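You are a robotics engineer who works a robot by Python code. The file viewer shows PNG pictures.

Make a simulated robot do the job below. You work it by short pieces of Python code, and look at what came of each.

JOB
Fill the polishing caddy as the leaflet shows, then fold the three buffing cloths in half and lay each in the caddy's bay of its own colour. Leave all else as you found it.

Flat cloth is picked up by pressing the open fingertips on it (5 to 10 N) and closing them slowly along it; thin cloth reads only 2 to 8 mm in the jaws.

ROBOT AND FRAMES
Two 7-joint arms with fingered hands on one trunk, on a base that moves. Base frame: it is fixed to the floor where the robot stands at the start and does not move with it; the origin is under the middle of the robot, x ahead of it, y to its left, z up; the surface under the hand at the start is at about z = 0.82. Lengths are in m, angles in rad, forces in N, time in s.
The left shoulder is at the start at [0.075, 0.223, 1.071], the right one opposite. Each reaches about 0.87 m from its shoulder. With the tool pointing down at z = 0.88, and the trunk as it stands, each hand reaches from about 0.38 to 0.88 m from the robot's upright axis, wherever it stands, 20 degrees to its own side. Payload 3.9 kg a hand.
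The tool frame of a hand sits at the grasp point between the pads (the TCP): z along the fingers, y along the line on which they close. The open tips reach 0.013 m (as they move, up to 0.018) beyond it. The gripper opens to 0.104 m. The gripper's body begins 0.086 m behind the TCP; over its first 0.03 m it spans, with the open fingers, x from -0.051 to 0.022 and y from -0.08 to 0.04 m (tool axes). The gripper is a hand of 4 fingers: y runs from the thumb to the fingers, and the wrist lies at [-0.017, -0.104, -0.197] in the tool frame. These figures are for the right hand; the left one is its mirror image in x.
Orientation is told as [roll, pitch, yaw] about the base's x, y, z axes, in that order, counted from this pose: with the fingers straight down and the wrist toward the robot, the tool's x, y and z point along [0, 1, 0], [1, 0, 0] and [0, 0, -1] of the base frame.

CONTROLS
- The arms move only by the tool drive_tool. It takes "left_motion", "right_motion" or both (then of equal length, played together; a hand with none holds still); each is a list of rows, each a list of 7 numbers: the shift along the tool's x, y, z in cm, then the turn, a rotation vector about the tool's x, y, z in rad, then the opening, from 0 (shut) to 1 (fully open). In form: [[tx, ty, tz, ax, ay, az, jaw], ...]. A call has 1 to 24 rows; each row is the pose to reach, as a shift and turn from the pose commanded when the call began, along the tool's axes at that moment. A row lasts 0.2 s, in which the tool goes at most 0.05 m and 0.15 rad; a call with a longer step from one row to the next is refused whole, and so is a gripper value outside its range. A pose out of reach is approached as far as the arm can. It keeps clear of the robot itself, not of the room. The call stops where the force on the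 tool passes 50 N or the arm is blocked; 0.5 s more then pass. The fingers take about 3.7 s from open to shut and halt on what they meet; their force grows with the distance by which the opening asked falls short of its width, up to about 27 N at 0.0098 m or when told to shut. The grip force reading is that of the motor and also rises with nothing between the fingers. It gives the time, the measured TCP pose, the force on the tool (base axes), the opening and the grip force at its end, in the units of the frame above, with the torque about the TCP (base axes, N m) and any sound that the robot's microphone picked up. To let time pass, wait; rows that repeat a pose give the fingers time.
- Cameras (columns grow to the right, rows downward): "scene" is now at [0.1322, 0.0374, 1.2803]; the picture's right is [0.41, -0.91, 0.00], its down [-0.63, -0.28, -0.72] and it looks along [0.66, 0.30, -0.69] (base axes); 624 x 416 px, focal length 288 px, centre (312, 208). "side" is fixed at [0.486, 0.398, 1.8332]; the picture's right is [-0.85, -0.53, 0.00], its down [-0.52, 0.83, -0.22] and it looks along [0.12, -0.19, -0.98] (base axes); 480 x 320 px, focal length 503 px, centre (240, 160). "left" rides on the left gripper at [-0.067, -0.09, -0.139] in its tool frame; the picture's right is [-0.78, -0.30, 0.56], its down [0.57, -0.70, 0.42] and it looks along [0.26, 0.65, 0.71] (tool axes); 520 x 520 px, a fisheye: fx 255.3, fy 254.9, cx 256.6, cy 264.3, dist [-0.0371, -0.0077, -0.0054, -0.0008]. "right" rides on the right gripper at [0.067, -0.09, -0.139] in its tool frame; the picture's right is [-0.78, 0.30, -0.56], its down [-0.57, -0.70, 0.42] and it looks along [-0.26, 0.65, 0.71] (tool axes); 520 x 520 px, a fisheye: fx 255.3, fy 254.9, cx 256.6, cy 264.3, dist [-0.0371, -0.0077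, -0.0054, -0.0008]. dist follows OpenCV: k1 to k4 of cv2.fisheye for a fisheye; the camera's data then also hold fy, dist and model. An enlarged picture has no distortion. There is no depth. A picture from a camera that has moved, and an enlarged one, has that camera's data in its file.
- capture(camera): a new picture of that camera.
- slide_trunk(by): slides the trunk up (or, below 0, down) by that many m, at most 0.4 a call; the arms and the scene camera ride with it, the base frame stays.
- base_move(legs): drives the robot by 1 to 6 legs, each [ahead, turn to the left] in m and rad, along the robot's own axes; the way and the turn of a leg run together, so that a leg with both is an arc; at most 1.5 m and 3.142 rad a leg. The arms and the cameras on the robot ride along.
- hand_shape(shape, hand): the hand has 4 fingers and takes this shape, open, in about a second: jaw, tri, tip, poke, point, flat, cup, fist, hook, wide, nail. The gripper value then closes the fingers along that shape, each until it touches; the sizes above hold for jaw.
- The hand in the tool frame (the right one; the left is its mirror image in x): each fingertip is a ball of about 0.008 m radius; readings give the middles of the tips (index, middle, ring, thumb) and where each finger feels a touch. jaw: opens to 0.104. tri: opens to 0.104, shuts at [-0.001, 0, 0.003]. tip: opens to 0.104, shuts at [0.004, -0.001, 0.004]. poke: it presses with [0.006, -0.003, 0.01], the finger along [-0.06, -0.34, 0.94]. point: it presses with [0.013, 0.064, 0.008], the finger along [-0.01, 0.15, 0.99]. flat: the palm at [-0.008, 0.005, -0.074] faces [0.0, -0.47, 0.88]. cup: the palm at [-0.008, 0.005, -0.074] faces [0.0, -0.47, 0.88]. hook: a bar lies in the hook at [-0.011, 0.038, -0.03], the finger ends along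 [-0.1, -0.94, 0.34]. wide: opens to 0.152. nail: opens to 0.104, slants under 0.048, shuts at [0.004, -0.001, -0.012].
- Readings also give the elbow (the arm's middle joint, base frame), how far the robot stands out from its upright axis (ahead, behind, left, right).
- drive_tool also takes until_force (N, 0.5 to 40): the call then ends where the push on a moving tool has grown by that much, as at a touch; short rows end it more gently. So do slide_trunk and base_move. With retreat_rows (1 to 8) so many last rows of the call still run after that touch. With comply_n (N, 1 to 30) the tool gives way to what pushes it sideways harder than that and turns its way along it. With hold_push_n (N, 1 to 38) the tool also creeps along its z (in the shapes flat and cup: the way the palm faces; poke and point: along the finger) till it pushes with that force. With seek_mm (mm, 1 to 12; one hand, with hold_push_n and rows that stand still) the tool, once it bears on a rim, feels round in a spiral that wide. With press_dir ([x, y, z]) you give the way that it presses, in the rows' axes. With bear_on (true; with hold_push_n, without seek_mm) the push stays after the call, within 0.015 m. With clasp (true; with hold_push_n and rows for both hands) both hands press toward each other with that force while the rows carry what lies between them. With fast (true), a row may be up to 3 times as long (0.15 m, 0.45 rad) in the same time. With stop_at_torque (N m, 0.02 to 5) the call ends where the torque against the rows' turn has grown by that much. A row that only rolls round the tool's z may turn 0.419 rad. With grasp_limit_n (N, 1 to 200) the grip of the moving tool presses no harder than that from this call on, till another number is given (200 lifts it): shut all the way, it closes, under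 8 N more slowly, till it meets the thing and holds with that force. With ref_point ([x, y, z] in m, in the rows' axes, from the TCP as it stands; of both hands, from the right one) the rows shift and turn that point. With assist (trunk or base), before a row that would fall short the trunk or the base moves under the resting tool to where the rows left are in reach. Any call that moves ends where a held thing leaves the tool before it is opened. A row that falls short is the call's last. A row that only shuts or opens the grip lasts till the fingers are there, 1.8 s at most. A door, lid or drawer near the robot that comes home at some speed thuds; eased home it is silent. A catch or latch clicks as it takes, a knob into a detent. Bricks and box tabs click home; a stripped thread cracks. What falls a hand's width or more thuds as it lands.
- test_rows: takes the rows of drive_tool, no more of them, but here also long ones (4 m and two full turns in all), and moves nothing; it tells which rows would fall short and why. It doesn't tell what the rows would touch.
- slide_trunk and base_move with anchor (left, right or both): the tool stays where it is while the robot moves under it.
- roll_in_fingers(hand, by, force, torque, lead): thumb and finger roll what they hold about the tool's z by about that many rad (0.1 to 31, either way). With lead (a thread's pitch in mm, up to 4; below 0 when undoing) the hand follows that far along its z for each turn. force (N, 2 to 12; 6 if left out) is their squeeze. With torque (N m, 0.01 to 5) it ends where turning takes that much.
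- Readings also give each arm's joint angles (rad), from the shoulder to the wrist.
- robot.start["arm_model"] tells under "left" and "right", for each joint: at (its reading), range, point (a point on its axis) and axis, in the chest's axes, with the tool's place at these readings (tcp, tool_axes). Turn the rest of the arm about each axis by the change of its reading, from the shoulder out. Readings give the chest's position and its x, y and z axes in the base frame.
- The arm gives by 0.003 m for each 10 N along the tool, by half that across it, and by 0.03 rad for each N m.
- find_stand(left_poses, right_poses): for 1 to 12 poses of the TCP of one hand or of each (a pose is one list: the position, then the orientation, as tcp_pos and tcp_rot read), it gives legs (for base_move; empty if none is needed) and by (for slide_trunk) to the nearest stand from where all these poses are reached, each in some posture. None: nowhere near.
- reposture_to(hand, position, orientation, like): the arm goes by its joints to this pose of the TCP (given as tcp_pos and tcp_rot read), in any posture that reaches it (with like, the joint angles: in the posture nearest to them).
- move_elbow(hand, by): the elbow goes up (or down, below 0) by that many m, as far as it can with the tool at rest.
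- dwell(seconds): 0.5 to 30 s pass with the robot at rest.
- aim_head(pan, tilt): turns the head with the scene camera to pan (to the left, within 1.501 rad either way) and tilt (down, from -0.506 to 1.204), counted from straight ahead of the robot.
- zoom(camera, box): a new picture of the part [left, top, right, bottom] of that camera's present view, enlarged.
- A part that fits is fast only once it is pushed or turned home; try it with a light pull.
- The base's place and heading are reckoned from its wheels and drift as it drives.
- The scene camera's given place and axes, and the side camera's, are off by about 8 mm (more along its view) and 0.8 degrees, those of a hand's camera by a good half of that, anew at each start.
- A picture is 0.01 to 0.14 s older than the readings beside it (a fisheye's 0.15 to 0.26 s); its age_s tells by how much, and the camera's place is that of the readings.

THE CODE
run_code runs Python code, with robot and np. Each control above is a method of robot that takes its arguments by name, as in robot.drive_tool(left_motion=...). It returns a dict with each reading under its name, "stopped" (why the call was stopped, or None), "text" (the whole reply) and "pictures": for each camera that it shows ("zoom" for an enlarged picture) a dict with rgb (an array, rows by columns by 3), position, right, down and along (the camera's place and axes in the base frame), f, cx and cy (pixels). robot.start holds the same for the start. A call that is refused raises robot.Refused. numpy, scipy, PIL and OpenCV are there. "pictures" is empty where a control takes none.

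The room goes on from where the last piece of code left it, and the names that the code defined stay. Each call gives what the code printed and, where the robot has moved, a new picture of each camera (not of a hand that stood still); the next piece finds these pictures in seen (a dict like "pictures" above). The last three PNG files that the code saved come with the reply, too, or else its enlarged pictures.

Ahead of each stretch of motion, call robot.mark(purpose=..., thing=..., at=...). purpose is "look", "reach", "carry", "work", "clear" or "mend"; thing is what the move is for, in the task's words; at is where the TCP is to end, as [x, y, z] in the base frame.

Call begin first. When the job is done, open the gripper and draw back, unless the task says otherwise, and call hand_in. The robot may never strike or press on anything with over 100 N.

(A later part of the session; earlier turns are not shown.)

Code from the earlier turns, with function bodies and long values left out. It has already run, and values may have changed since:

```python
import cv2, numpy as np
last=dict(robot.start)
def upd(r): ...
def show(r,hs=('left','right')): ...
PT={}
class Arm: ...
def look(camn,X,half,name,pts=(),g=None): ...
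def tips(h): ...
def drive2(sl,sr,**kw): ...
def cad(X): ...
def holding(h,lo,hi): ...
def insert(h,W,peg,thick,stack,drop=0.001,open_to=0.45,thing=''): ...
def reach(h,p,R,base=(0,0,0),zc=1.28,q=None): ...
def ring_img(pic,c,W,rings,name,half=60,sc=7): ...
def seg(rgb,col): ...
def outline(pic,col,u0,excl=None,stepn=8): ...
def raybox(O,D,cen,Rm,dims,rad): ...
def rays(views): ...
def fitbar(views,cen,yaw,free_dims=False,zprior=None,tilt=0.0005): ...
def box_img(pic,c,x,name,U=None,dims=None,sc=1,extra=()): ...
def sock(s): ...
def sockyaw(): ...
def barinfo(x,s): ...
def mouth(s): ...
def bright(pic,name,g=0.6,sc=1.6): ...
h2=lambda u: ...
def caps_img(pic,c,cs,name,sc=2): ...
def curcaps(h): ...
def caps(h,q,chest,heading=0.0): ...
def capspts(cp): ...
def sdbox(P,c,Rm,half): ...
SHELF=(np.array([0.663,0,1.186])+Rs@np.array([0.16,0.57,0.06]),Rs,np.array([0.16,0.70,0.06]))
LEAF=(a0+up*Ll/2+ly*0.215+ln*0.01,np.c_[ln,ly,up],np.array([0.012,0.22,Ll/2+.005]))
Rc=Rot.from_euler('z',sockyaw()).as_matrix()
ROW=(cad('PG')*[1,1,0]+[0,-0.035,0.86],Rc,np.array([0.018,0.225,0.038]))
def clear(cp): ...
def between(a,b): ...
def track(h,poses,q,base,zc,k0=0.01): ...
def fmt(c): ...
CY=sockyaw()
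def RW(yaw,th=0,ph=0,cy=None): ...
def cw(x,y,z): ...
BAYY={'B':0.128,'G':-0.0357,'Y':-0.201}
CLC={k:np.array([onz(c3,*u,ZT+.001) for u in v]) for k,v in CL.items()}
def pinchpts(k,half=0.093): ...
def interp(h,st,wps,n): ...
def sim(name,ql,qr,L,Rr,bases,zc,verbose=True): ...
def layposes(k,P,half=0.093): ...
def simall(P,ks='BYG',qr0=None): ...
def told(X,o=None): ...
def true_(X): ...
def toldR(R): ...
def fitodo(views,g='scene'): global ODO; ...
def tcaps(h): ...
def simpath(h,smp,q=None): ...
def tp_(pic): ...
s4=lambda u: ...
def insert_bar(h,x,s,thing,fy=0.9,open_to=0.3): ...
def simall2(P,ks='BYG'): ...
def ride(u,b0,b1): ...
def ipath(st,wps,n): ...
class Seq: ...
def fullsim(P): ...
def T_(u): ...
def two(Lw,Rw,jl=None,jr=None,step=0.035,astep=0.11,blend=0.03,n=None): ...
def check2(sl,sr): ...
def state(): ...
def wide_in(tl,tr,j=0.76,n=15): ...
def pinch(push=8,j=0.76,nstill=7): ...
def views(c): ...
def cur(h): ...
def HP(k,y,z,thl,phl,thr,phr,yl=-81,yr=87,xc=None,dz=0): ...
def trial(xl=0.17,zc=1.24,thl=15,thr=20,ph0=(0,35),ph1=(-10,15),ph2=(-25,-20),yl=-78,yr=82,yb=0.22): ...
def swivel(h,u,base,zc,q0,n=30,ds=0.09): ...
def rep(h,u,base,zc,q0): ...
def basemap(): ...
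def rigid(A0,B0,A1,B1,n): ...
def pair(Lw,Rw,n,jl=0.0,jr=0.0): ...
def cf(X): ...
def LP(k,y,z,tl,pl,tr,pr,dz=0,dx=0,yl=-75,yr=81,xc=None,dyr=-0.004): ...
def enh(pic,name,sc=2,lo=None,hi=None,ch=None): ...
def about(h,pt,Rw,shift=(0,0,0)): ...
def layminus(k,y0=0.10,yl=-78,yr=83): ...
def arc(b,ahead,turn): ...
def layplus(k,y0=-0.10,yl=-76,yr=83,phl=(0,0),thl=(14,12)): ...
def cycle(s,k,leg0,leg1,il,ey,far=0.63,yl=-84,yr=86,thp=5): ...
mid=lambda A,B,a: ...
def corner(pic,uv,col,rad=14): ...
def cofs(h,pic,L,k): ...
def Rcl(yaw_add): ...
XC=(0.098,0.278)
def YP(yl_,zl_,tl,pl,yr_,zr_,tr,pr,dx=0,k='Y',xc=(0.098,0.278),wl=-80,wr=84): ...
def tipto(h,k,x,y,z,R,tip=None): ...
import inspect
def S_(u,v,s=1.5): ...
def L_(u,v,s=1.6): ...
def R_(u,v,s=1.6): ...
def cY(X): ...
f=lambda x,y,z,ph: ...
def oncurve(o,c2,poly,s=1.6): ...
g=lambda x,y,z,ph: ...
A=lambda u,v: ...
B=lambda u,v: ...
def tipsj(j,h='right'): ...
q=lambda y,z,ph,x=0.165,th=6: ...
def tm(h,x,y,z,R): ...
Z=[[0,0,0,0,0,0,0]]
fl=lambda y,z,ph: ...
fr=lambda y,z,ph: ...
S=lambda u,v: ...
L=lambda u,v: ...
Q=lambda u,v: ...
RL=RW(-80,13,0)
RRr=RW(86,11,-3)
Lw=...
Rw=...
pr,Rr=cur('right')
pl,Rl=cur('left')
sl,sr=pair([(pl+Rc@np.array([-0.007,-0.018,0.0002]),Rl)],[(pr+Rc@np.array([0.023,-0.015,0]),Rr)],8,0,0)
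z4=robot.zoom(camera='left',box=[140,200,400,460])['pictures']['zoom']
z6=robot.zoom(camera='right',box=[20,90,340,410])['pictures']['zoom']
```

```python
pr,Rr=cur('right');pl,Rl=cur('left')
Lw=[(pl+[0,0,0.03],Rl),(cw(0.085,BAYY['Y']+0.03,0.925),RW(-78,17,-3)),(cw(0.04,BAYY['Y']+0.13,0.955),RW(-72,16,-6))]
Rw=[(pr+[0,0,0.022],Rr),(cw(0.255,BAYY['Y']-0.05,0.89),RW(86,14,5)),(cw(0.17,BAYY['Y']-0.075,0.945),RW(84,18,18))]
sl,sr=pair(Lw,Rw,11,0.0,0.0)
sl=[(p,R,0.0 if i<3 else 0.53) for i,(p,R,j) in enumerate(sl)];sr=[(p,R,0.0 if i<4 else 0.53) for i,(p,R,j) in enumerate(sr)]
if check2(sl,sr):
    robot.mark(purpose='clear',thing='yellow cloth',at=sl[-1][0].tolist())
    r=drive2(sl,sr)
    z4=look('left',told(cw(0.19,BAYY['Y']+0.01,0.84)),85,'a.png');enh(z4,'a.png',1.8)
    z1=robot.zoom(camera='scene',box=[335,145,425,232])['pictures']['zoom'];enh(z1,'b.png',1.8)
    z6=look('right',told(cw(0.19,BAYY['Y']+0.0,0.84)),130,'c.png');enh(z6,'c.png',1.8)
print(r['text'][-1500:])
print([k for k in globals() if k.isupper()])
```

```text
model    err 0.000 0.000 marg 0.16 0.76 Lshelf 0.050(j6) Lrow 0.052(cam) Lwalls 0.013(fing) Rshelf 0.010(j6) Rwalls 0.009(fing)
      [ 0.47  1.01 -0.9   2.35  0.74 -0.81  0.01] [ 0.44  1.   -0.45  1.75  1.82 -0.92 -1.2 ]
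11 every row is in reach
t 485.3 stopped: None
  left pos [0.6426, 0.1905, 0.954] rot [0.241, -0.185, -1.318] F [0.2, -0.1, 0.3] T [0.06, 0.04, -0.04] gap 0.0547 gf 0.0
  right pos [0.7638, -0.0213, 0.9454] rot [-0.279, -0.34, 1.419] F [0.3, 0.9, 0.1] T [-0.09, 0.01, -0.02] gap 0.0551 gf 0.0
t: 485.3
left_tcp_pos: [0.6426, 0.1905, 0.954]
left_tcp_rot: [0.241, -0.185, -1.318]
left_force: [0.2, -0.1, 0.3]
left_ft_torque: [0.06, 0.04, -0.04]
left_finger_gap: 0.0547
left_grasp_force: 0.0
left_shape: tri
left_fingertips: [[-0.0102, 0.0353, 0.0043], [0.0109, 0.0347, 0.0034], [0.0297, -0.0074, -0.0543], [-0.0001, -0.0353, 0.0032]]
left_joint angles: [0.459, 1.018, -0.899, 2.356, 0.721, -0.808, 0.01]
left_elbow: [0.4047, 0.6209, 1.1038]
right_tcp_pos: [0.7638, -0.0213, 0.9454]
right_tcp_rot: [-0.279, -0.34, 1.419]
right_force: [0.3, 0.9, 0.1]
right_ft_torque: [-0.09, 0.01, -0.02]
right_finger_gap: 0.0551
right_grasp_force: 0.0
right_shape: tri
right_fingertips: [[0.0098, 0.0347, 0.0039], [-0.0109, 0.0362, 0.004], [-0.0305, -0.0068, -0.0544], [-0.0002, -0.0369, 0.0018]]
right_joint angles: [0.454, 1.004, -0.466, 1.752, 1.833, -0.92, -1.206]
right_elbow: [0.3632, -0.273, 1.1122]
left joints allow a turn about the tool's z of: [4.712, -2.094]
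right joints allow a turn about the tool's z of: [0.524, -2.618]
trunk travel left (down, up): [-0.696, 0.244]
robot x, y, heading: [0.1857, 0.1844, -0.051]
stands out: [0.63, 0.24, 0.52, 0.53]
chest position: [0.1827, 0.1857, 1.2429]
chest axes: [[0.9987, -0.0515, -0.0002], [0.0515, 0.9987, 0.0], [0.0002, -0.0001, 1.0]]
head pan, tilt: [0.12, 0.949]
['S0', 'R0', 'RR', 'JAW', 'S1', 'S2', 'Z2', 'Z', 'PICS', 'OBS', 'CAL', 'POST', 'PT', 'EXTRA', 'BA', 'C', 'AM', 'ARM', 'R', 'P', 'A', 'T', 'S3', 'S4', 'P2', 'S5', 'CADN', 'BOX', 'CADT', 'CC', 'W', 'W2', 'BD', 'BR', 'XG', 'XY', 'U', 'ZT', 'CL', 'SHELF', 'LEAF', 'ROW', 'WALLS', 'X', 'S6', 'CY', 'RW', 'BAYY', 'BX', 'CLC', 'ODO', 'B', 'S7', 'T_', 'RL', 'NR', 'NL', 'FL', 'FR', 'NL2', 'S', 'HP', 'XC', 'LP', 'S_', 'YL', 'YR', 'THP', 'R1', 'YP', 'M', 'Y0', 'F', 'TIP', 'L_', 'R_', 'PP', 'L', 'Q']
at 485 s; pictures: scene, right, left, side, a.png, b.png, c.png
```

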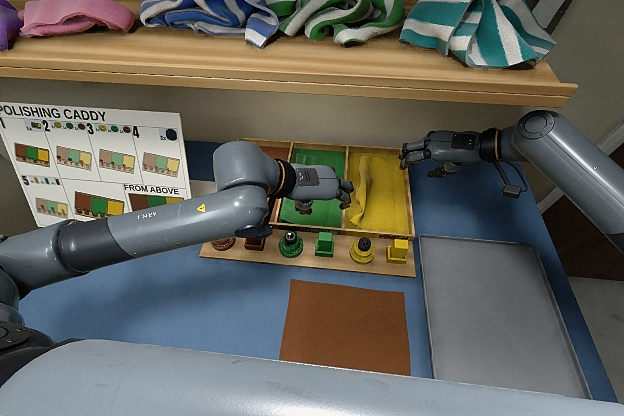

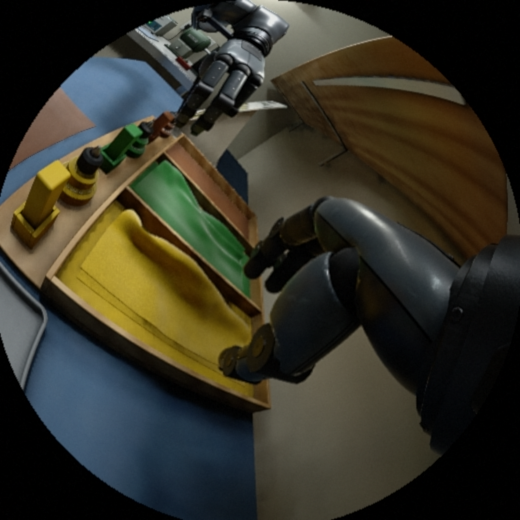

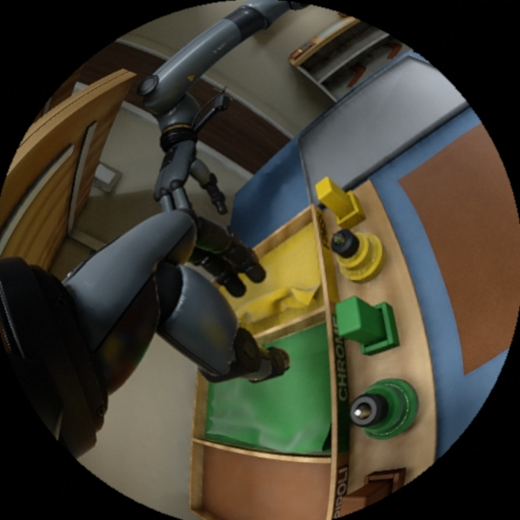

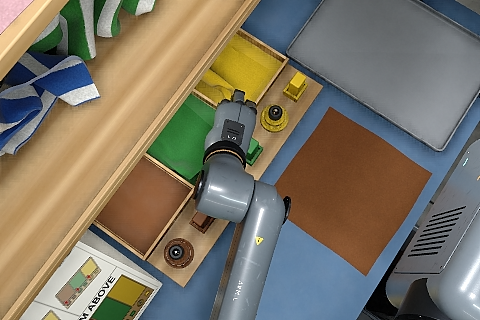

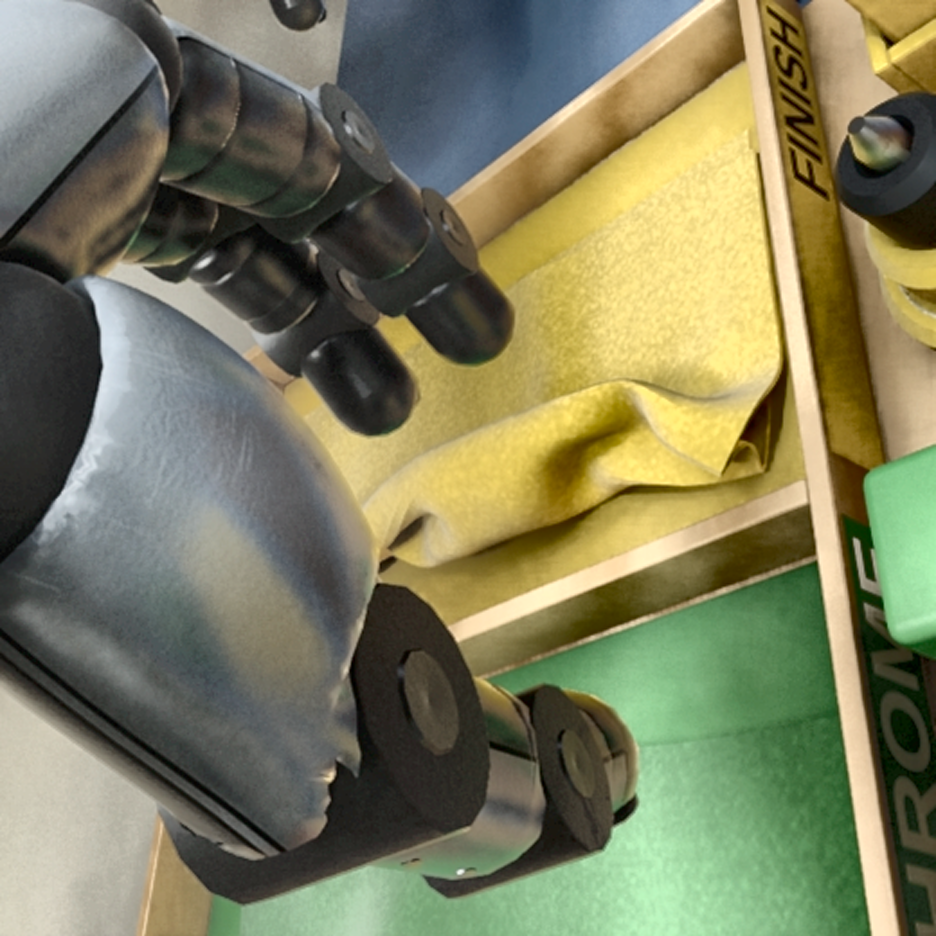

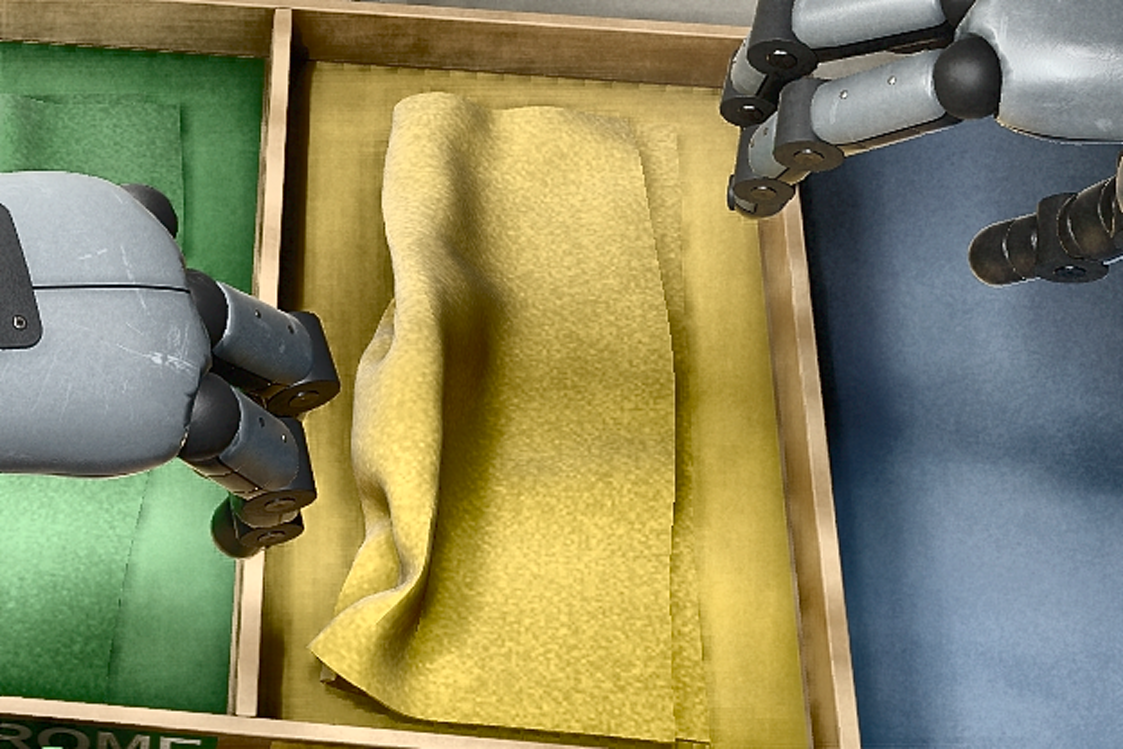

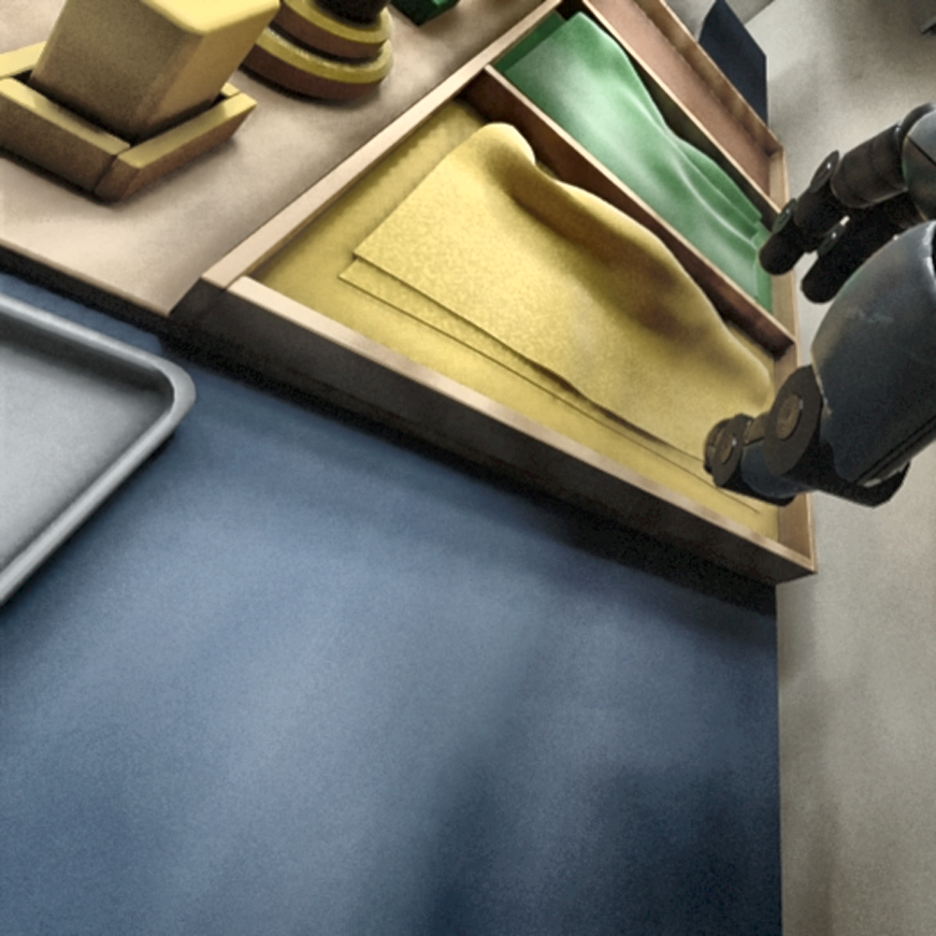

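```python
def bp(y,z,tl,pl,tr,pr,dx=0,dz=0,yl=-72,yr=80,xc=(0.099,0.279)):
    return (cw(xc[0]+dx,BAYY['B']+y,z),RW(yl,tl,pl)),(cw(xc[1]+dx,BAYY['B']+y-0.004,z+dz),RW(yr,tr,pr))
def planB(leg0,leg1,ey=-0.07,far=0.63,yl=-72,yr=80):
    s=Seq(1.243)
    s.base('back',arc(s.b,*leg0));print('    base',np.round(s.b,3))
    n,f=pinchpts('B');n=n+[0,-0.014,0];f=f+[0,-0.014,0]
    pl=(n+[0,0,.012],RW(-86,4));pr=(f+[0,0,.012],RW(87,4))
    s.arms('pinch',[(pl[0]+[0,0,.05],pl[1]),pl],[(pr[0]+[0,0,.05],pr[1]),pr]);s.q()
    b1=arc(s.b,*leg1)
    c=bp(ey,0.988,16,0,18,35,yl=yl,yr=yr);sh=np.array([c[1][0][0]-far,0,0])
    cl=ride((c[0][0]-sh,c[0][1]),b1,s.b);cr=ride((c[1][0]-sh,c[1][1]),b1,s.b);print('    carry',cl[0],cr[0])
    s.arms(' lift',[(pl[0]+[0.01,0,.08],pl[1]),(pl[0]+[0.03,0.02,.14],pl[1]),cl],[(pr[0]+[0.01,0,.08],pr[1]),(pr[0]+[0.03,0.02,.14],pr[1]),cr]);s.q()
    s.base(' fwd',b1);print('    base',np.round(s.b,3))
    k=dict(yl=yl,yr=yr)
    ins=[bp(-0.07,0.986,18,0,18,35,-0.04,-0.006,**k),bp(-0.072,0.975,20,0,18,35,0,-0.004,**k),bp(-0.068,0.953,20,0,18,31,**k)]
    lay=[bp(-0.03,0.924,20,2,18,25,**k),bp(0.008,0.89,21,6,17,17,**k),bp(0.032,0.866,22,9,16,11,**k),bp(0.042,0.85,22,11,15,9,**k)]
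    s.arms(' in',[u[0] for u in ins],[u[1] for u in ins],8);s.q()
    s.arms(' lay',[u[0] for u in lay],[u[1] for u in lay],8);s.q()
    return s
for l0,l1 in [((-0.25,0.10),(0.255,0.25)),((-0.25,0.0),(0.255,0.35)),((-0.25,0.17),(0.255,0.22))]:
    print(l0,l1);planB(l0,l1,far=0.72)
```

```text
(-0.25, 0.1) (0.255, 0.25)
back     err 0.000 0.000 marg 0.15 0.75 Rshelf 0.009(j6) Rrow 0.055(thumb)
    base [-0.069  0.183  0.055]
pinch    err 0.000 0.000 marg 0.16 0.70 Rrow 0.045(palm2)
       [ 0.58  0.66 -1.23  2.09  0.81 -0.93 -0.22] [ 0.63  0.79 -0.88  1.69  1.34 -0.95 -0.72]
    carry [0.3015 0.182  0.988 ] [0.4726 0.1259 0.988 ]
 lift    err 0.031 0.000 marg 0.02 0.29 Rrow 0.054(palm2)
       [ 0.54  0.92 -0.93  2.49  0.88 -1.06 -0.19] [ 0.09  0.91 -0.49  2.22  0.91 -0.4  -0.23]
 fwd     err 0.030 0.000 marg 0.02 0.29 
    base [0.181 0.228 0.305]
 in      err 0.000 0.000 marg 0.06 0.36 Lshelf 0.031(j6) Rshelf 0.040(j6)
       [ 0.68  0.57 -0.86  1.94  0.99 -1.02 -0.55] [ 0.61  0.88 -0.68  1.58  1.69 -0.42 -0.85]
 lay     err 0.000 0.000 marg 0.58 0.87 Lshelf 0.045(j6) Lleaf 0.001(flange) Lrow 0.030(thumb) Lwalls 0.005(fing) Rshelf 0.049(elbow) Rwalls 0.005(thumb) LR 0.059(palm2/cam)
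       [ 0.58  0.69 -0.91  1.81  0.96 -0.89 -0.81] [ 0.94  0.47 -1.04  1.08  1.22 -0.52 -0.48]
(-0.25, 0.0) (0.255, 0.35)
back     err 0.000 0.000 marg 0.15 0.75 Rshelf 0.009(j6)
    base [-0.069  0.195 -0.045]
pinch    err 0.000 0.000 marg 0.15 0.72 Rrow 0.045(palm2)
       [ 0.51  0.72 -1.19  2.13  0.74 -0.93 -0.15] [ 0.72  0.68 -0.93  1.59  1.36 -0.98 -0.79]
    carry [0.2984 0.1581 0.988 ] [0.463  0.0853 0.988 ]
 lift    err 0.034 0.000 marg 0.02 0.29 Rrow 0.055(palm2)
       [ 0.52  0.91 -0.91  2.49  0.88 -1.08 -0.21] [ 0.09  0.9  -0.49  2.23  0.9  -0.4  -0.23]
 fwd     err 0.033 0.000 marg 0.02 0.29 
    base [0.183 0.228 0.305]
 in      err 0.000 0.000 marg 0.06 0.36 Lshelf 0.031(j6) Rshelf 0.040(j6)
       [ 0.66  0.55 -0.84  1.95  0.98 -1.04 -0.56] [ 0.61  0.89 -0.68  1.59  1.68 -0.41 -0.84]
 lay     err 0.000 0.000 marg 0.58 0.87 Lshelf 0.046(j6) Lleaf 0.001(flange) Lrow 0.030(thumb) Lwalls 0.005(fing) Rshelf 0.049(elbow) Rwalls 0.005(thumb) LR 0.059(palm2/cam)
       [ 0.56  0.68 -0.89  1.81  0.94 -0.91 -0.82] [ 0.94  0.47 -1.04  1.09  1.21 -0.51 -0.47]
(-0.25, 0.17) (0.255, 0.22)
back     err 0.000 0.000 marg 0.15 0.75 Rshelf 0.009(j6) Rrow 0.050(thumb)
    base [-0.069  0.174  0.125]
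pinch    err 0.000 0.000 marg 0.16 0.66 Rrow 0.045(palm2)
       [ 0.63  0.61 -1.26  2.05  0.86 -0.94 -0.27] [ 0.57  0.86 -0.85  1.75  1.32 -0.92 -0.67]
    carry [0.3029 0.179  0.988 ] [0.4756 0.1281 0.988 ]
 lift    err 0.000 0.000 marg 0.02 0.27 Rrow 0.054(palm2)
       [ 0.62  0.87 -0.98  2.49  0.89 -1.06 -0.19] [ 0.02  0.96 -0.44  2.25  0.93 -0.37 -0.23]
 fwd     err 0.000 0.000 marg 0.02 0.27 
    base [0.179 0.233 0.345]
 in      err 0.000 0.000 marg 0.10 0.34 Lshelf 0.031(j6) Rshelf 0.038(j6)
       [ 0.78  0.56 -0.95  1.9   1.03 -0.96 -0.52] [ 0.57  0.95 -0.65  1.61  1.73 -0.4  -0.87]
 lay     err 0.000 0.000 marg 0.62 0.92 Lshelf 0.045(j6) Lleaf 0.001(flange) Lrow 0.030(thumb) Lwalls 0.005(fing) Rshelf 0.045(elbow) Rwalls 0.005(thumb) LR 0.059(palm2/cam)
       [ 0.69  0.68 -1.02  1.77  0.99 -0.84 -0.77] [ 0.91  0.55 -1.03  1.15  1.2  -0.51 -0.44]
at 485 s; pictures: none, as the robot has not moved
```

```python
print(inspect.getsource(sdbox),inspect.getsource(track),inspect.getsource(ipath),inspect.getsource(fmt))
s=planB((-0.25,0.17),(0.255,0.22),far=0.72)
cp=caps('left',s.ql,np.array([s.b[0],s.b[1],s.zc]),s.b[2])
for k,v in cp.items(): print(k,np.round(v[0],3),np.round(v[1],3),v[2],np.round(sdbox(np.array([v[0],v[1]]),*LEAF)-v[2],3))
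```

```text
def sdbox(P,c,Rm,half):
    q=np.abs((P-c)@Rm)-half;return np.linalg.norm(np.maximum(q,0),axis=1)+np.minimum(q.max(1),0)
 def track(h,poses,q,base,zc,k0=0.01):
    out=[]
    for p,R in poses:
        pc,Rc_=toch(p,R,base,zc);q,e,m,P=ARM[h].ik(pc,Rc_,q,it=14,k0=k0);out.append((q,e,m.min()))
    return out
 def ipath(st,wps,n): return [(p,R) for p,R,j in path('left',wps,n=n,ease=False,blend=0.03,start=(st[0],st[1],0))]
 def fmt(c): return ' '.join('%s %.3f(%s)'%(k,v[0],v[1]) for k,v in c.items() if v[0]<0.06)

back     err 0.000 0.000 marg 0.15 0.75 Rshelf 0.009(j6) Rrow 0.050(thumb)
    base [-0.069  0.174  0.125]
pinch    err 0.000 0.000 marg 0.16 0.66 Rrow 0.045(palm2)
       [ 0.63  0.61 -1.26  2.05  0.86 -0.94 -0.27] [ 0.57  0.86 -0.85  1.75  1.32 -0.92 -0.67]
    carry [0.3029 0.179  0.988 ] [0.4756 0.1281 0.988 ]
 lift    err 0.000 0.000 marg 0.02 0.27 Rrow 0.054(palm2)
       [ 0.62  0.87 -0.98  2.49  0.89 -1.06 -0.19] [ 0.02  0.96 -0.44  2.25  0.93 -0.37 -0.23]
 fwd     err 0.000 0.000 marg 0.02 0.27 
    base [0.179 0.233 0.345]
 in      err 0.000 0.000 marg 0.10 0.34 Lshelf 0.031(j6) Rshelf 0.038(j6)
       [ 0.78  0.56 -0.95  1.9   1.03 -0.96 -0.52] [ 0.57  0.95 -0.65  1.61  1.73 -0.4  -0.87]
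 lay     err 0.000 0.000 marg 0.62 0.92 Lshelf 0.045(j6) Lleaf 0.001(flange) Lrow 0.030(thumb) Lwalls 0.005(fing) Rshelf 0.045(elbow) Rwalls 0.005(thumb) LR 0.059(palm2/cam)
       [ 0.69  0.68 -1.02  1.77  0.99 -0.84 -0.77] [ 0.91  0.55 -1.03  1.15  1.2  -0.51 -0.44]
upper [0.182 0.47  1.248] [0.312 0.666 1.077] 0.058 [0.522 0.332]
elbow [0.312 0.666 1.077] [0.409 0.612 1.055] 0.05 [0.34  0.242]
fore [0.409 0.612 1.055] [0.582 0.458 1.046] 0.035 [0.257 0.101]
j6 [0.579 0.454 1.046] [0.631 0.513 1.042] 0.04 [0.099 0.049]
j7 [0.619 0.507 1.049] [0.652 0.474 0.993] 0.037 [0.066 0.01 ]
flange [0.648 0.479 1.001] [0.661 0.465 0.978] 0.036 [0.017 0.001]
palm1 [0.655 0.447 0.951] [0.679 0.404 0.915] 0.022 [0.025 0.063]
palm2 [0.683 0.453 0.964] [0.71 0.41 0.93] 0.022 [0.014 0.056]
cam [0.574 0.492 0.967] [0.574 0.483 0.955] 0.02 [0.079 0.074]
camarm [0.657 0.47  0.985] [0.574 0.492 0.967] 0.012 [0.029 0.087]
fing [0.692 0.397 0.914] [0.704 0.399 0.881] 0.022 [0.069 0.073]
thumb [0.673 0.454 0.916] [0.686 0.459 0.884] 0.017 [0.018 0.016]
at 485 s; pictures: none, as the robot has not moved
```

```python
q0l,q0r=s.ql.copy(),s.qr.copy();bb=s.b
for yl in (-76,-66,-56):
  for th in (14,22):
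    for ph in (11,20,28):
        u=bp(0.042,0.85,th,ph,15,14,yl=yl)
        L_0=ipath(s.L,[u[0]],4);R_0=ipath(s.R,[u[1]],4)
        ql,qr=sim('',q0l,q0r,L_0,R_0,[bb]*4,s.zc,False)
        sim('%d %d %d'%(yl,th,ph),ql,qr,[u[0]],[u[1]],[bb],s.zc)
```

```text
-76 14 11 err 0.000 0.000 marg 0.85 0.96 Lleaf -0.007(flange) Lrow 0.041(palm1) Lwalls 0.005(fing) Rwalls 0.002(thumb) LR 0.057(palm2/cam)
-76 14 20 err 0.000 0.000 marg 0.84 0.96 Lleaf 0.013(flange) Lrow 0.039(palm1) Lwalls -0.001(fing) Rwalls 0.002(thumb) LR 0.048(palm2/cam)
-76 14 28 err 0.000 0.000 marg 0.84 0.96 Lleaf 0.027(thumb) Lrow 0.037(palm1) Lwalls -0.006(fing) Rwalls 0.002(thumb) LR 0.042(palm2/cam)
-76 22 11 err 0.000 0.000 marg 0.76 0.96 Lleaf -0.000(flange) Lrow 0.030(palm1) Lwalls 0.004(fing) Rwalls 0.002(thumb)
-76 22 20 err 0.000 0.000 marg 0.75 0.96 Lleaf 0.017(flange) Lrow 0.028(palm1) Lwalls -0.001(fing) Rwalls 0.002(thumb) LR 0.055(palm2/cam)
-76 22 28 err 0.000 0.000 marg 0.76 0.96 Lleaf 0.025(thumb) Lrow 0.026(palm1) Lwalls -0.007(fing) Rwalls 0.002(thumb) LR 0.049(palm2/cam)
-66 14 11 err 0.000 0.000 marg 0.79 0.96 Lleaf -0.003(flange) Lrow 0.036(thumb) Lwalls 0.006(fing) Rwalls 0.002(thumb)
-66 14 20 err 0.000 0.000 marg 0.79 0.96 Lleaf 0.015(flange) Lrow 0.036(thumb) Lwalls 0.001(fing) Rwalls 0.002(thumb) LR 0.052(palm2/cam)
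-66 14 28 err 0.000 0.000 marg 0.80 0.96 Lleaf 0.027(thumb) Lrow 0.037(thumb) Lwalls -0.004(fing) Rwalls 0.002(thumb) LR 0.044(palm2/cam)
-66 22 11 err 0.000 0.000 marg 0.73 0.96 Lleaf 0.004(flange) Lrow 0.026(thumb) Lwalls 0.006(fing) Rwalls 0.002(thumb)
-66 22 20 err 0.000 0.000 marg 0.72 0.96 Lleaf 0.019(flange) Lrow 0.027(thumb) Lwalls 0.001(fing) Rwalls 0.002(thumb) LR 0.058(palm2/cam)
-66 22 28 err 0.000 0.000 marg 0.73 0.96 Lleaf 0.025(thumb) Lrow 0.025(palm1) Lwalls -0.004(fing) Rwalls 0.002(thumb) LR 0.051(palm2/cam)
-56 14 11 err 0.000 0.000 marg 0.75 0.96 Lleaf 0.002(flange) Lrow 0.031(thumb) Lwalls 0.008(fing) Rwalls 0.002(thumb) LR 0.059(fing/cam)
-56 14 20 err 0.000 0.000 marg 0.75 0.96 Lleaf 0.019(flange) Lrow 0.031(thumb) Lwalls 0.003(fing) Rwalls 0.002(thumb) LR 0.054(fing/cam)
-56 14 28 err 0.000 0.000 marg 0.77 0.96 Lleaf 0.028(thumb) Lrow 0.031(thumb) Lwalls -0.002(fing) Rwalls 0.002(thumb) LR 0.048(palm2/cam)
-56 22 11 err 0.000 0.000 marg 0.70 0.96 Lleaf 0.009(flange) Lrow 0.021(thumb) Lwalls 0.008(fing) Rwalls 0.002(thumb)
-56 22 20 err 0.000 0.000 marg 0.70 0.96 Lleaf 0.022(thumb) Lrow 0.022(thumb) Lwalls 0.004(fing) Rwalls 0.002(thumb)
-56 22 28 err 0.000 0.000 marg 0.72 0.96 Lleaf 0.026(thumb) Lrow 0.022(thumb) Lwalls -0.001(fing) Rwalls 0.002(thumb) LR 0.054(palm2/cam)
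at 485 s; pictures: none, as the robot has not moved
```

```python
zg=robot.zoom(camera='left',box=[180,320,380,500])['pictures']['zoom'];enh(zg,'a.png',1.8)
zg2=robot.zoom(camera='right',box=[120,140,270,300])['pictures']['zoom'];enh(zg2,'b.png',1.8)
zg3=robot.zoom(camera='side',box=[135,85,245,195])['pictures']['zoom'];enh(zg3,'c.png',2)
```

```text
at 485 s; pictures: a.png, b.png, c.png
```

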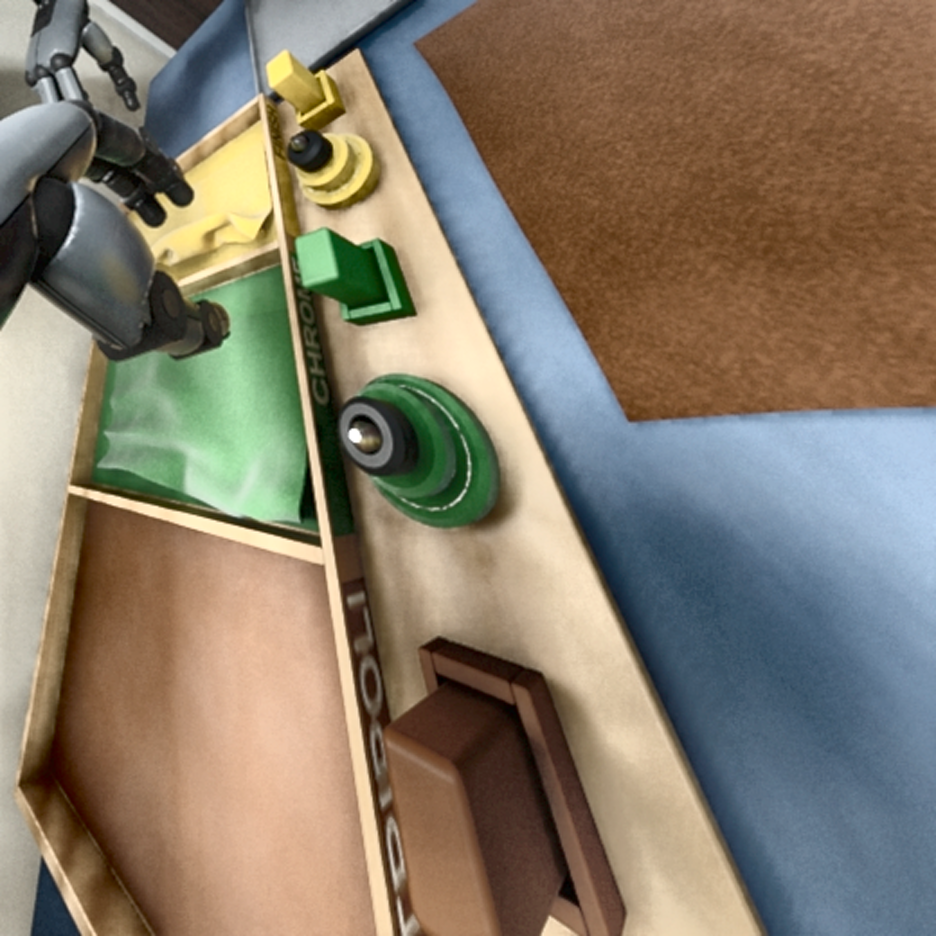

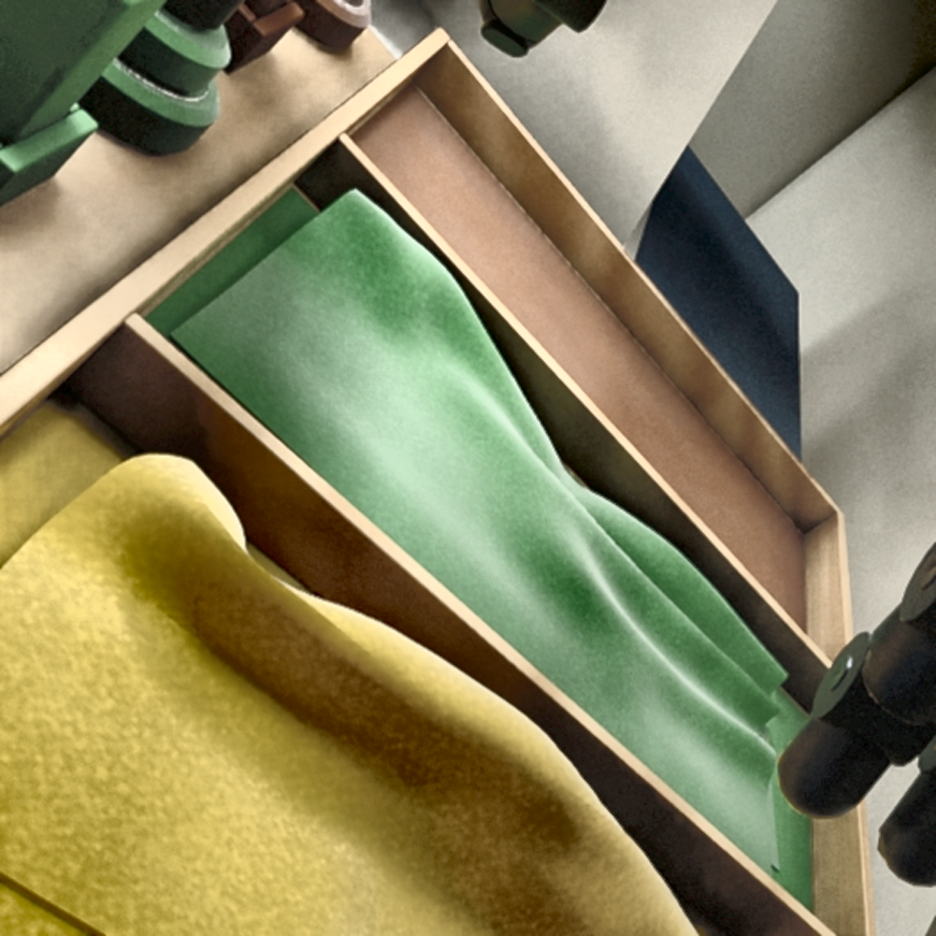

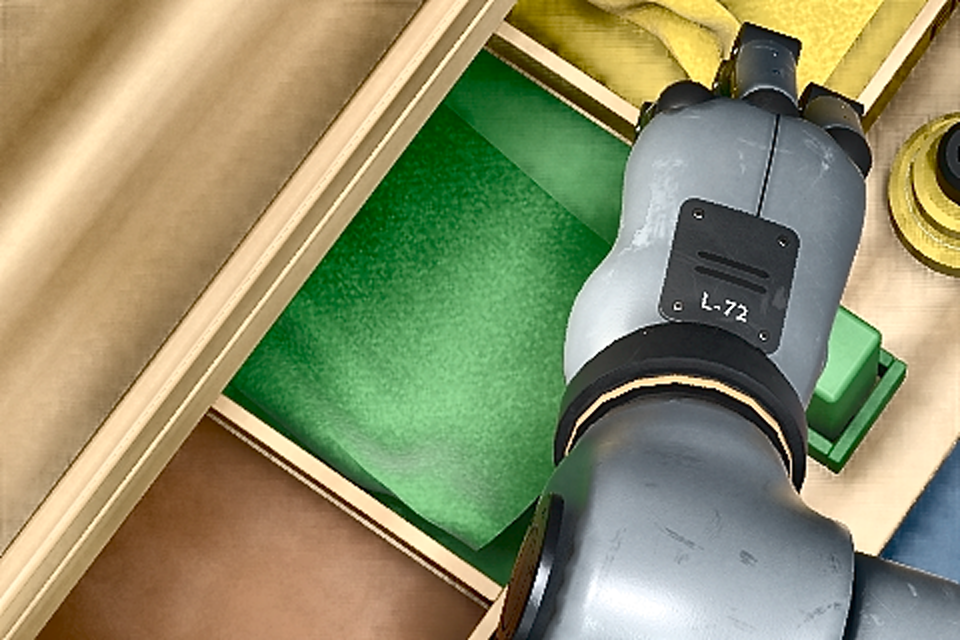

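```python
for k,v in PT.items(): print(k,np.round(cad(v),3),cf(cad(v)))
print(cw(0,BAYY['B'],0),cw(0.099,BAYY['B']-0.07,0))
```

```text
PY [0.595 0.101 0.893] [ 0.0008 -0.1648  0.8932]
PYb [0.595 0.101 0.83 ] [ 0.0008 -0.1648  0.8298]
YFL [0.609 0.043 0.849] [ 0.0173 -0.2218  0.849 ]
YFR [0.607 0.001 0.849] [ 0.0173 -0.2639  0.849 ]
YNR [0.574 0.003 0.849] [-0.0162 -0.2639  0.8493]
YNL [0.577 0.045 0.849] [-0.0155 -0.2216  0.8489]
plNR [ 0.546 -0.018  0.827] [-0.0428 -0.2858  0.8269]
bFR [0.517 0.007 0.819] [-0.073  -0.2617  0.8194]
PG [0.602 0.266 0.893] [0.     0.     0.8933]
PGb [0.602 0.265 0.831] [ 0.0003 -0.0002  0.8305]
GFL [0.617 0.208 0.849] [ 0.0173 -0.0569  0.8488]
GFR [0.615 0.165 0.849] [ 0.0175 -0.0995  0.8489]
GNR [0.582 0.167 0.849] [-0.0157 -0.0996  0.8491]
GNL [0.583 0.209 0.849] [-0.016  -0.0571  0.849 ]
BFL [0.623 0.373 0.849] [0.0167 0.1081 0.8489]
BFR [0.622 0.331 0.849] [0.0173 0.0659 0.8489]
BNR [0.59  0.331 0.849] [-0.0151  0.065   0.849 ]
BNL [0.591 0.374 0.849] [-0.016   0.1079  0.8492]
bFL [0.532 0.258 0.82 ] [-0.0696 -0.0104  0.8204]
yFR [0.53  0.293 0.821] [-0.0733  0.0239  0.8213]
PB [0.61  0.43  0.893] [0.0006 0.1651 0.893 ]
PBb [0.61  0.43  0.831] [0.0007 0.1651 0.8307]
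plNL [0.568 0.481 0.829] [-0.0436  0.2132  0.8289]
Gbig [ 0.511 -0.084  0.841] [-0.0757 -0.3531  0.8406]
Bsm [ 0.433 -0.154  0.839] [-0.1497 -0.4264  0.8387]
Ybig [ 0.411 -0.246  0.841] [-0.1681 -0.5196  0.8407]
C1 [ 0.503 -0.25   0.843] [-0.0757 -0.5192  0.8427]
Bbig [ 0.327 -0.076  0.841] [-0.2599 -0.3529  0.8406]
Ysm [ 0.319 -0.242  0.839] [-0.26   -0.5197  0.8386]
C2 [ 0.256 -0.044  0.837] [-0.3316 -0.3247  0.837 ]
YbarT [ 0.507 -0.167  0.887] [-0.0757 -0.4365  0.8869]
GbarT [ 0.327 -0.142  0.887] [-0.2567 -0.419   0.8869]
Gsm [ 0.778 -0.244  0.833] [ 0.1983 -0.5013  0.8329]
BbarT [ 0.861 -0.203  0.883] [ 0.2801 -0.4566  0.8829]
C3 [ 0.707 -0.2    0.837] [ 0.1257 -0.4601  0.8369]
W1 [0.595 0.104 0.924] [ 0.0004 -0.162   0.9239]
W2 [0.604 0.267 0.928] [0.0025 0.0012 0.9283]
[0.6075 0.3934 0.    ] [0.7033 0.3191 0.    ]
at 485 s; pictures: none, as the robot has not moved
```

```python
GAP=cw(0,0.045,0)
def bp(y,z,tl,pl,tr,pr,dx=0,dz=0,yl=-72,yr=80,xc=(0.099,0.279)):
    return (cw(xc[0]+dx,BAYY['B']+y,z),RW(yl,tl,pl)),(cw(xc[1]+dx,BAYY['B']+y-0.004,z+dz),RW(yr,tr,pr))
def planB(legs,fw,far=0.73,s=None):
    s=Seq(1.243)
    for l in legs: s.base('back',arc(s.b,*l))
    print('    base',np.round(s.b,3))
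    n,f=pinchpts('B');n=n+[0,-0.014,0];f=f+[0,-0.014,0]
    pl=(n+[0,0,.012],RW(-84,4));pr=(f+[0,0,.012],RW(87,4))
    s.arms('pinch',[(pl[0]+[0,0,.05],pl[1]),pl],[(pr[0]+[0,0,.05],pr[1]),pr]);s.q()
    b1=arc(s.b,fw,0);h=b1[2];u=np.array([np.cos(h),np.sin(h),0])
    F_=GAP+u*(far-GAP[0])/u[0];N_=F_-0.18*u
    cl=ride((N_+[0,0,0.992],RW(-80,12,0,h)),b1,s.b);cr=ride((F_+[0,0,0.986],RW(80,18,33,h)),b1,s.b);print('    carry',cl[0],cr[0])
    s.arms(' lift',[(pl[0]+[0.005,0,.08],pl[1]),(pl[0]+[0.01,0.02,.14],pl[1]),cl],[(pr[0]+[0.0,0,.08],pr[1]),(pr[0]+[0.0,0.03,.14],pr[1]),cr]);s.q()
    s.base(' fwd',b1);print('    base',np.round(s.b,3))
    i0=bp(-0.074,0.978,20,2,18,35,0,-0.002)
    Lp,Rp_=rigid(s.L,s.R,i0[0],i0[1],5)
    s.arms(' in',Lp,Rp_,8);s.q()
    lay=[bp(-0.068,0.953,20,4,18,31),bp(-0.03,0.924,20,10,18,25),bp(0.008,0.89,19,16,17,17),bp(0.032,0.866,18,20,16,12),bp(0.042,0.85,18,22,15,10)]
    s.arms(' lay',[u[0] for u in lay],[u[1] for u in lay],10);s.q()
    return s
for legs,fw in [([(-0.08,0),(-0.175,0.375)],0.26),([(-0.08,0),(-0.175,0.31)],0.25)]:
    print(legs);s=planB(legs,fw)
print(robot.start['text'][-900:])
zz=robot.zoom(camera='side',box=[320,150,480,320])['pictures']['zoom'];enh(zz,'a.png',2)
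```

```text
[(-0.08, 0), (-0.175, 0.375)]
back     err 0.000 0.000 marg 0.15 0.75 Rshelf 0.009(j6)
back     err 0.000 0.000 marg 0.15 0.75 Rshelf 0.041(j6) Rrow 0.050(thumb)
    base [-0.071  0.163  0.33 ]
pinch    err 0.000 0.000 marg 0.16 0.53 Rrow 0.045(palm2)
       [ 0.74  0.43 -1.32  1.92  0.95 -0.95 -0.36] [ 0.32  1.08 -0.68  1.9   1.32 -0.83 -0.6 ]
    carry [0.3137 0.2112 0.992 ] [0.484  0.2695 0.986 ]
 lift    err 0.000 0.000 marg 0.12 0.42 Rrow 0.055(palm2)
       [ 0.73  0.67 -1.09  2.4   0.67 -1.23  0.19] [ 0.33  0.87 -0.4   1.95  1.77 -0.74 -1.  ]
 fwd     err 0.000 0.000 marg 0.12 0.56 Rshelf 0.014(j6)
    base [0.175 0.247 0.33 ]
 in      err 0.000 0.000 marg 0.17 0.60 Lshelf 0.019(j6) Rshelf 0.016(j6)
       [ 0.89  0.58 -1.01  1.92  1.02 -0.97 -0.4 ] [ 0.44  0.78 -0.34  1.61  1.65 -0.61 -0.94]
 lay     err 0.000 0.000 marg 0.61 0.85 Lshelf 0.027(j6) Lleaf 0.020(flange) Lrow 0.033(palm1) Lwalls -0.001(fing) Rshelf 0.042(j6) Rwalls 0.005(thumb) LR 0.047(palm2/cam)
       [ 0.85  0.64 -1.2   1.74  0.85 -0.96 -0.56] [ 0.8   0.45 -0.78  1.12  1.12 -0.63 -0.61]
[(-0.08, 0), (-0.175, 0.31)]
back     err 0.000 0.000 marg 0.15 0.75 Rshelf 0.009(j6)
back     err 0.000 0.000 marg 0.15 0.75 Rshelf 0.041(j6) Rrow 0.050(thumb)
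    base [-0.072  0.168  0.265]
pinch    err 0.000 0.000 marg 0.16 0.58 Rrow 0.045(palm2)
       [ 0.7   0.48 -1.3   1.95  0.91 -0.95 -0.32] [ 0.4   1.01 -0.73  1.85  1.32 -0.87 -0.63]
    carry [0.315  0.2322 0.992 ] [0.4887 0.2793 0.986 ]
 lift    err 0.000 0.000 marg 0.06 0.47 Rrow 0.055(palm2)
       [ 0.66  0.8  -1.    2.45  0.75 -1.19  0.1 ] [ 0.41  0.8  -0.5   1.93  1.66 -0.69 -0.91]
 fwd     err 0.000 0.000 marg 0.06 0.59 Rshelf 0.018(j6)
    base [0.169 0.234 0.265]
 in      err 0.000 0.000 marg 0.12 0.63 Lshelf 0.020(j6) Rshelf 0.020(j6)
       [ 0.81  0.65 -0.92  1.96  1.02 -1.   -0.43] [ 0.56  0.68 -0.43  1.51  1.63 -0.62 -0.96]
 lay     err 0.000 0.000 marg 0.56 0.71 Lshelf 0.027(j6) Lleaf 0.020(flange) Lrow 0.033(palm1) Lwalls -0.001(fing) Rshelf 0.041(j6) Rwalls 0.005(thumb) LR 0.047(palm2/cam)
       [ 0.76  0.72 -1.1   1.78  0.85 -0.98 -0.59] [ 0.93  0.31 -0.82  0.91  1.21 -0.61 -0.72]
.011, 0.0599, 0.004], [0.0346, 0.0605, -0.0001], [0.0, -0.0595, 0.0015]]
left_joint angles: [0.251, 1.208, 0.302, 2.264, 1.206, -1.712, 0.607]
left_elbow: [0.1449, 0.493, 0.9889]
right_tcp_pos: [0.5951, -0.0366, 0.974]
right_tcp_rot: [-0.009, 0.002, -0.002]
right_force: [0.0, 0.0, 0.0]
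right_ft_torque: [0.0, 0.0, 0.0]
right_finger_gap: 0.1037
right_grasp_force: 0.0
right_shape: jaw
right_fingertips: [[0.0128, 0.0595, 0.0031], [-0.0114, 0.0599, 0.004], [-0.0353, 0.0594, -0.0005], [-0.0001, -0.0599, 0.001]]
right_joint angles: [1.101, 0.634, -0.759, 1.925, 0.73, -1.789, 1.129]
right_elbow: [0.3481, -0.3232, 1.0011]
trunk travel left (down, up): [-0.523, 0.417]
robot x, y, heading: [-0.0007, -0.0013, -0.003]
stands out: [0.67, 0.24, 0.57, 0.4]
chest position: [0.0002, 0.0003, 1.0705]
chest axes: [[1.0, 0.0, -0.0002], [0.0, 1.0, -0.0001], [0.0002, 0.0001, 1.0]]
head pan, tilt: [0.426, 0.761]
at 485 s; pictures: a.png
```

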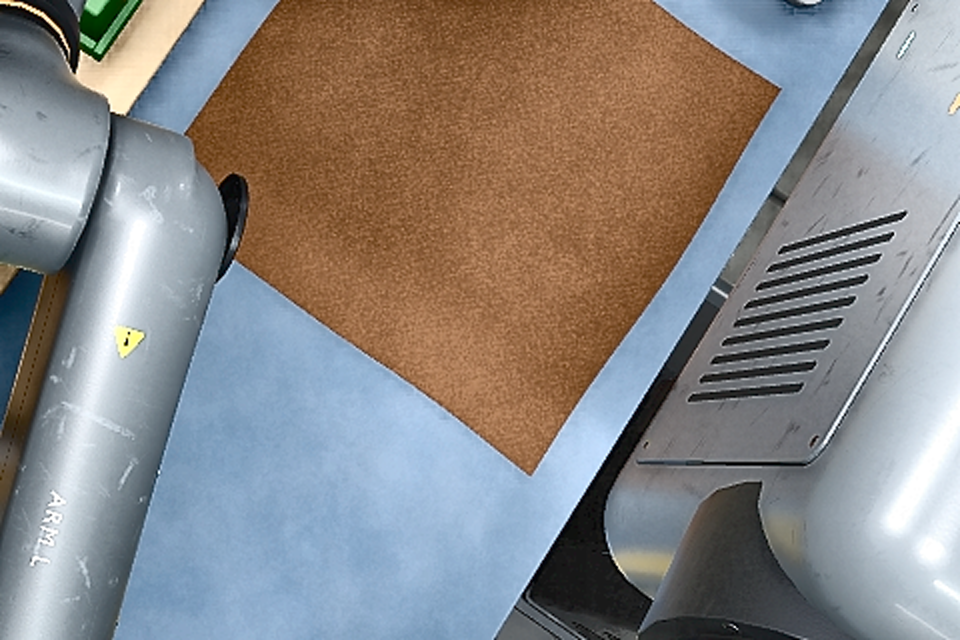

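```python
n,f=pinchpts('B')
robot.mark(purpose='reach',thing='brown cloth',at=told(n+[0,-0.014,0.012]).tolist())
r=upd(robot.base_move(legs=[[-0.08,0],[-0.172,0.35]]));show(r);print(r['robot x, y, heading'],r['stands out']);state()
zs=robot.capture(camera='scene')['pictures']['scene'];enh(zs,'a.png',2)
```

```text
t 488.0 stopped: None
  left pos [0.3602, 0.3268, 0.954] rot [0.236, -0.187, -0.97] F [-0.2, -0.2, 0.5] T [0.08, 0.03, 0.0] gap 0.0547 gf 0.0
  right pos [0.5445, 0.1674, 0.9459] rot [-0.277, -0.34, 1.758] F [0.0, 1.1, 0.2] T [-0.11, -0.02, -0.01] gap 0.0551 gf 0.0
[-0.0721, 0.1681, 0.285] [0.63, 0.24, 0.52, 0.53]
L [0.457, 1.014, -0.897, 2.356, 0.716, -0.812, 0.019]  
R [0.456, 1.004, -0.466, 1.751, 1.833, -0.922, -1.204]  (np.float64(0.165), 'fing', 'fing') [-0.0719, 0.17, 1.2429]
at 488 s; pictures: scene, right, left, side, a.png
```

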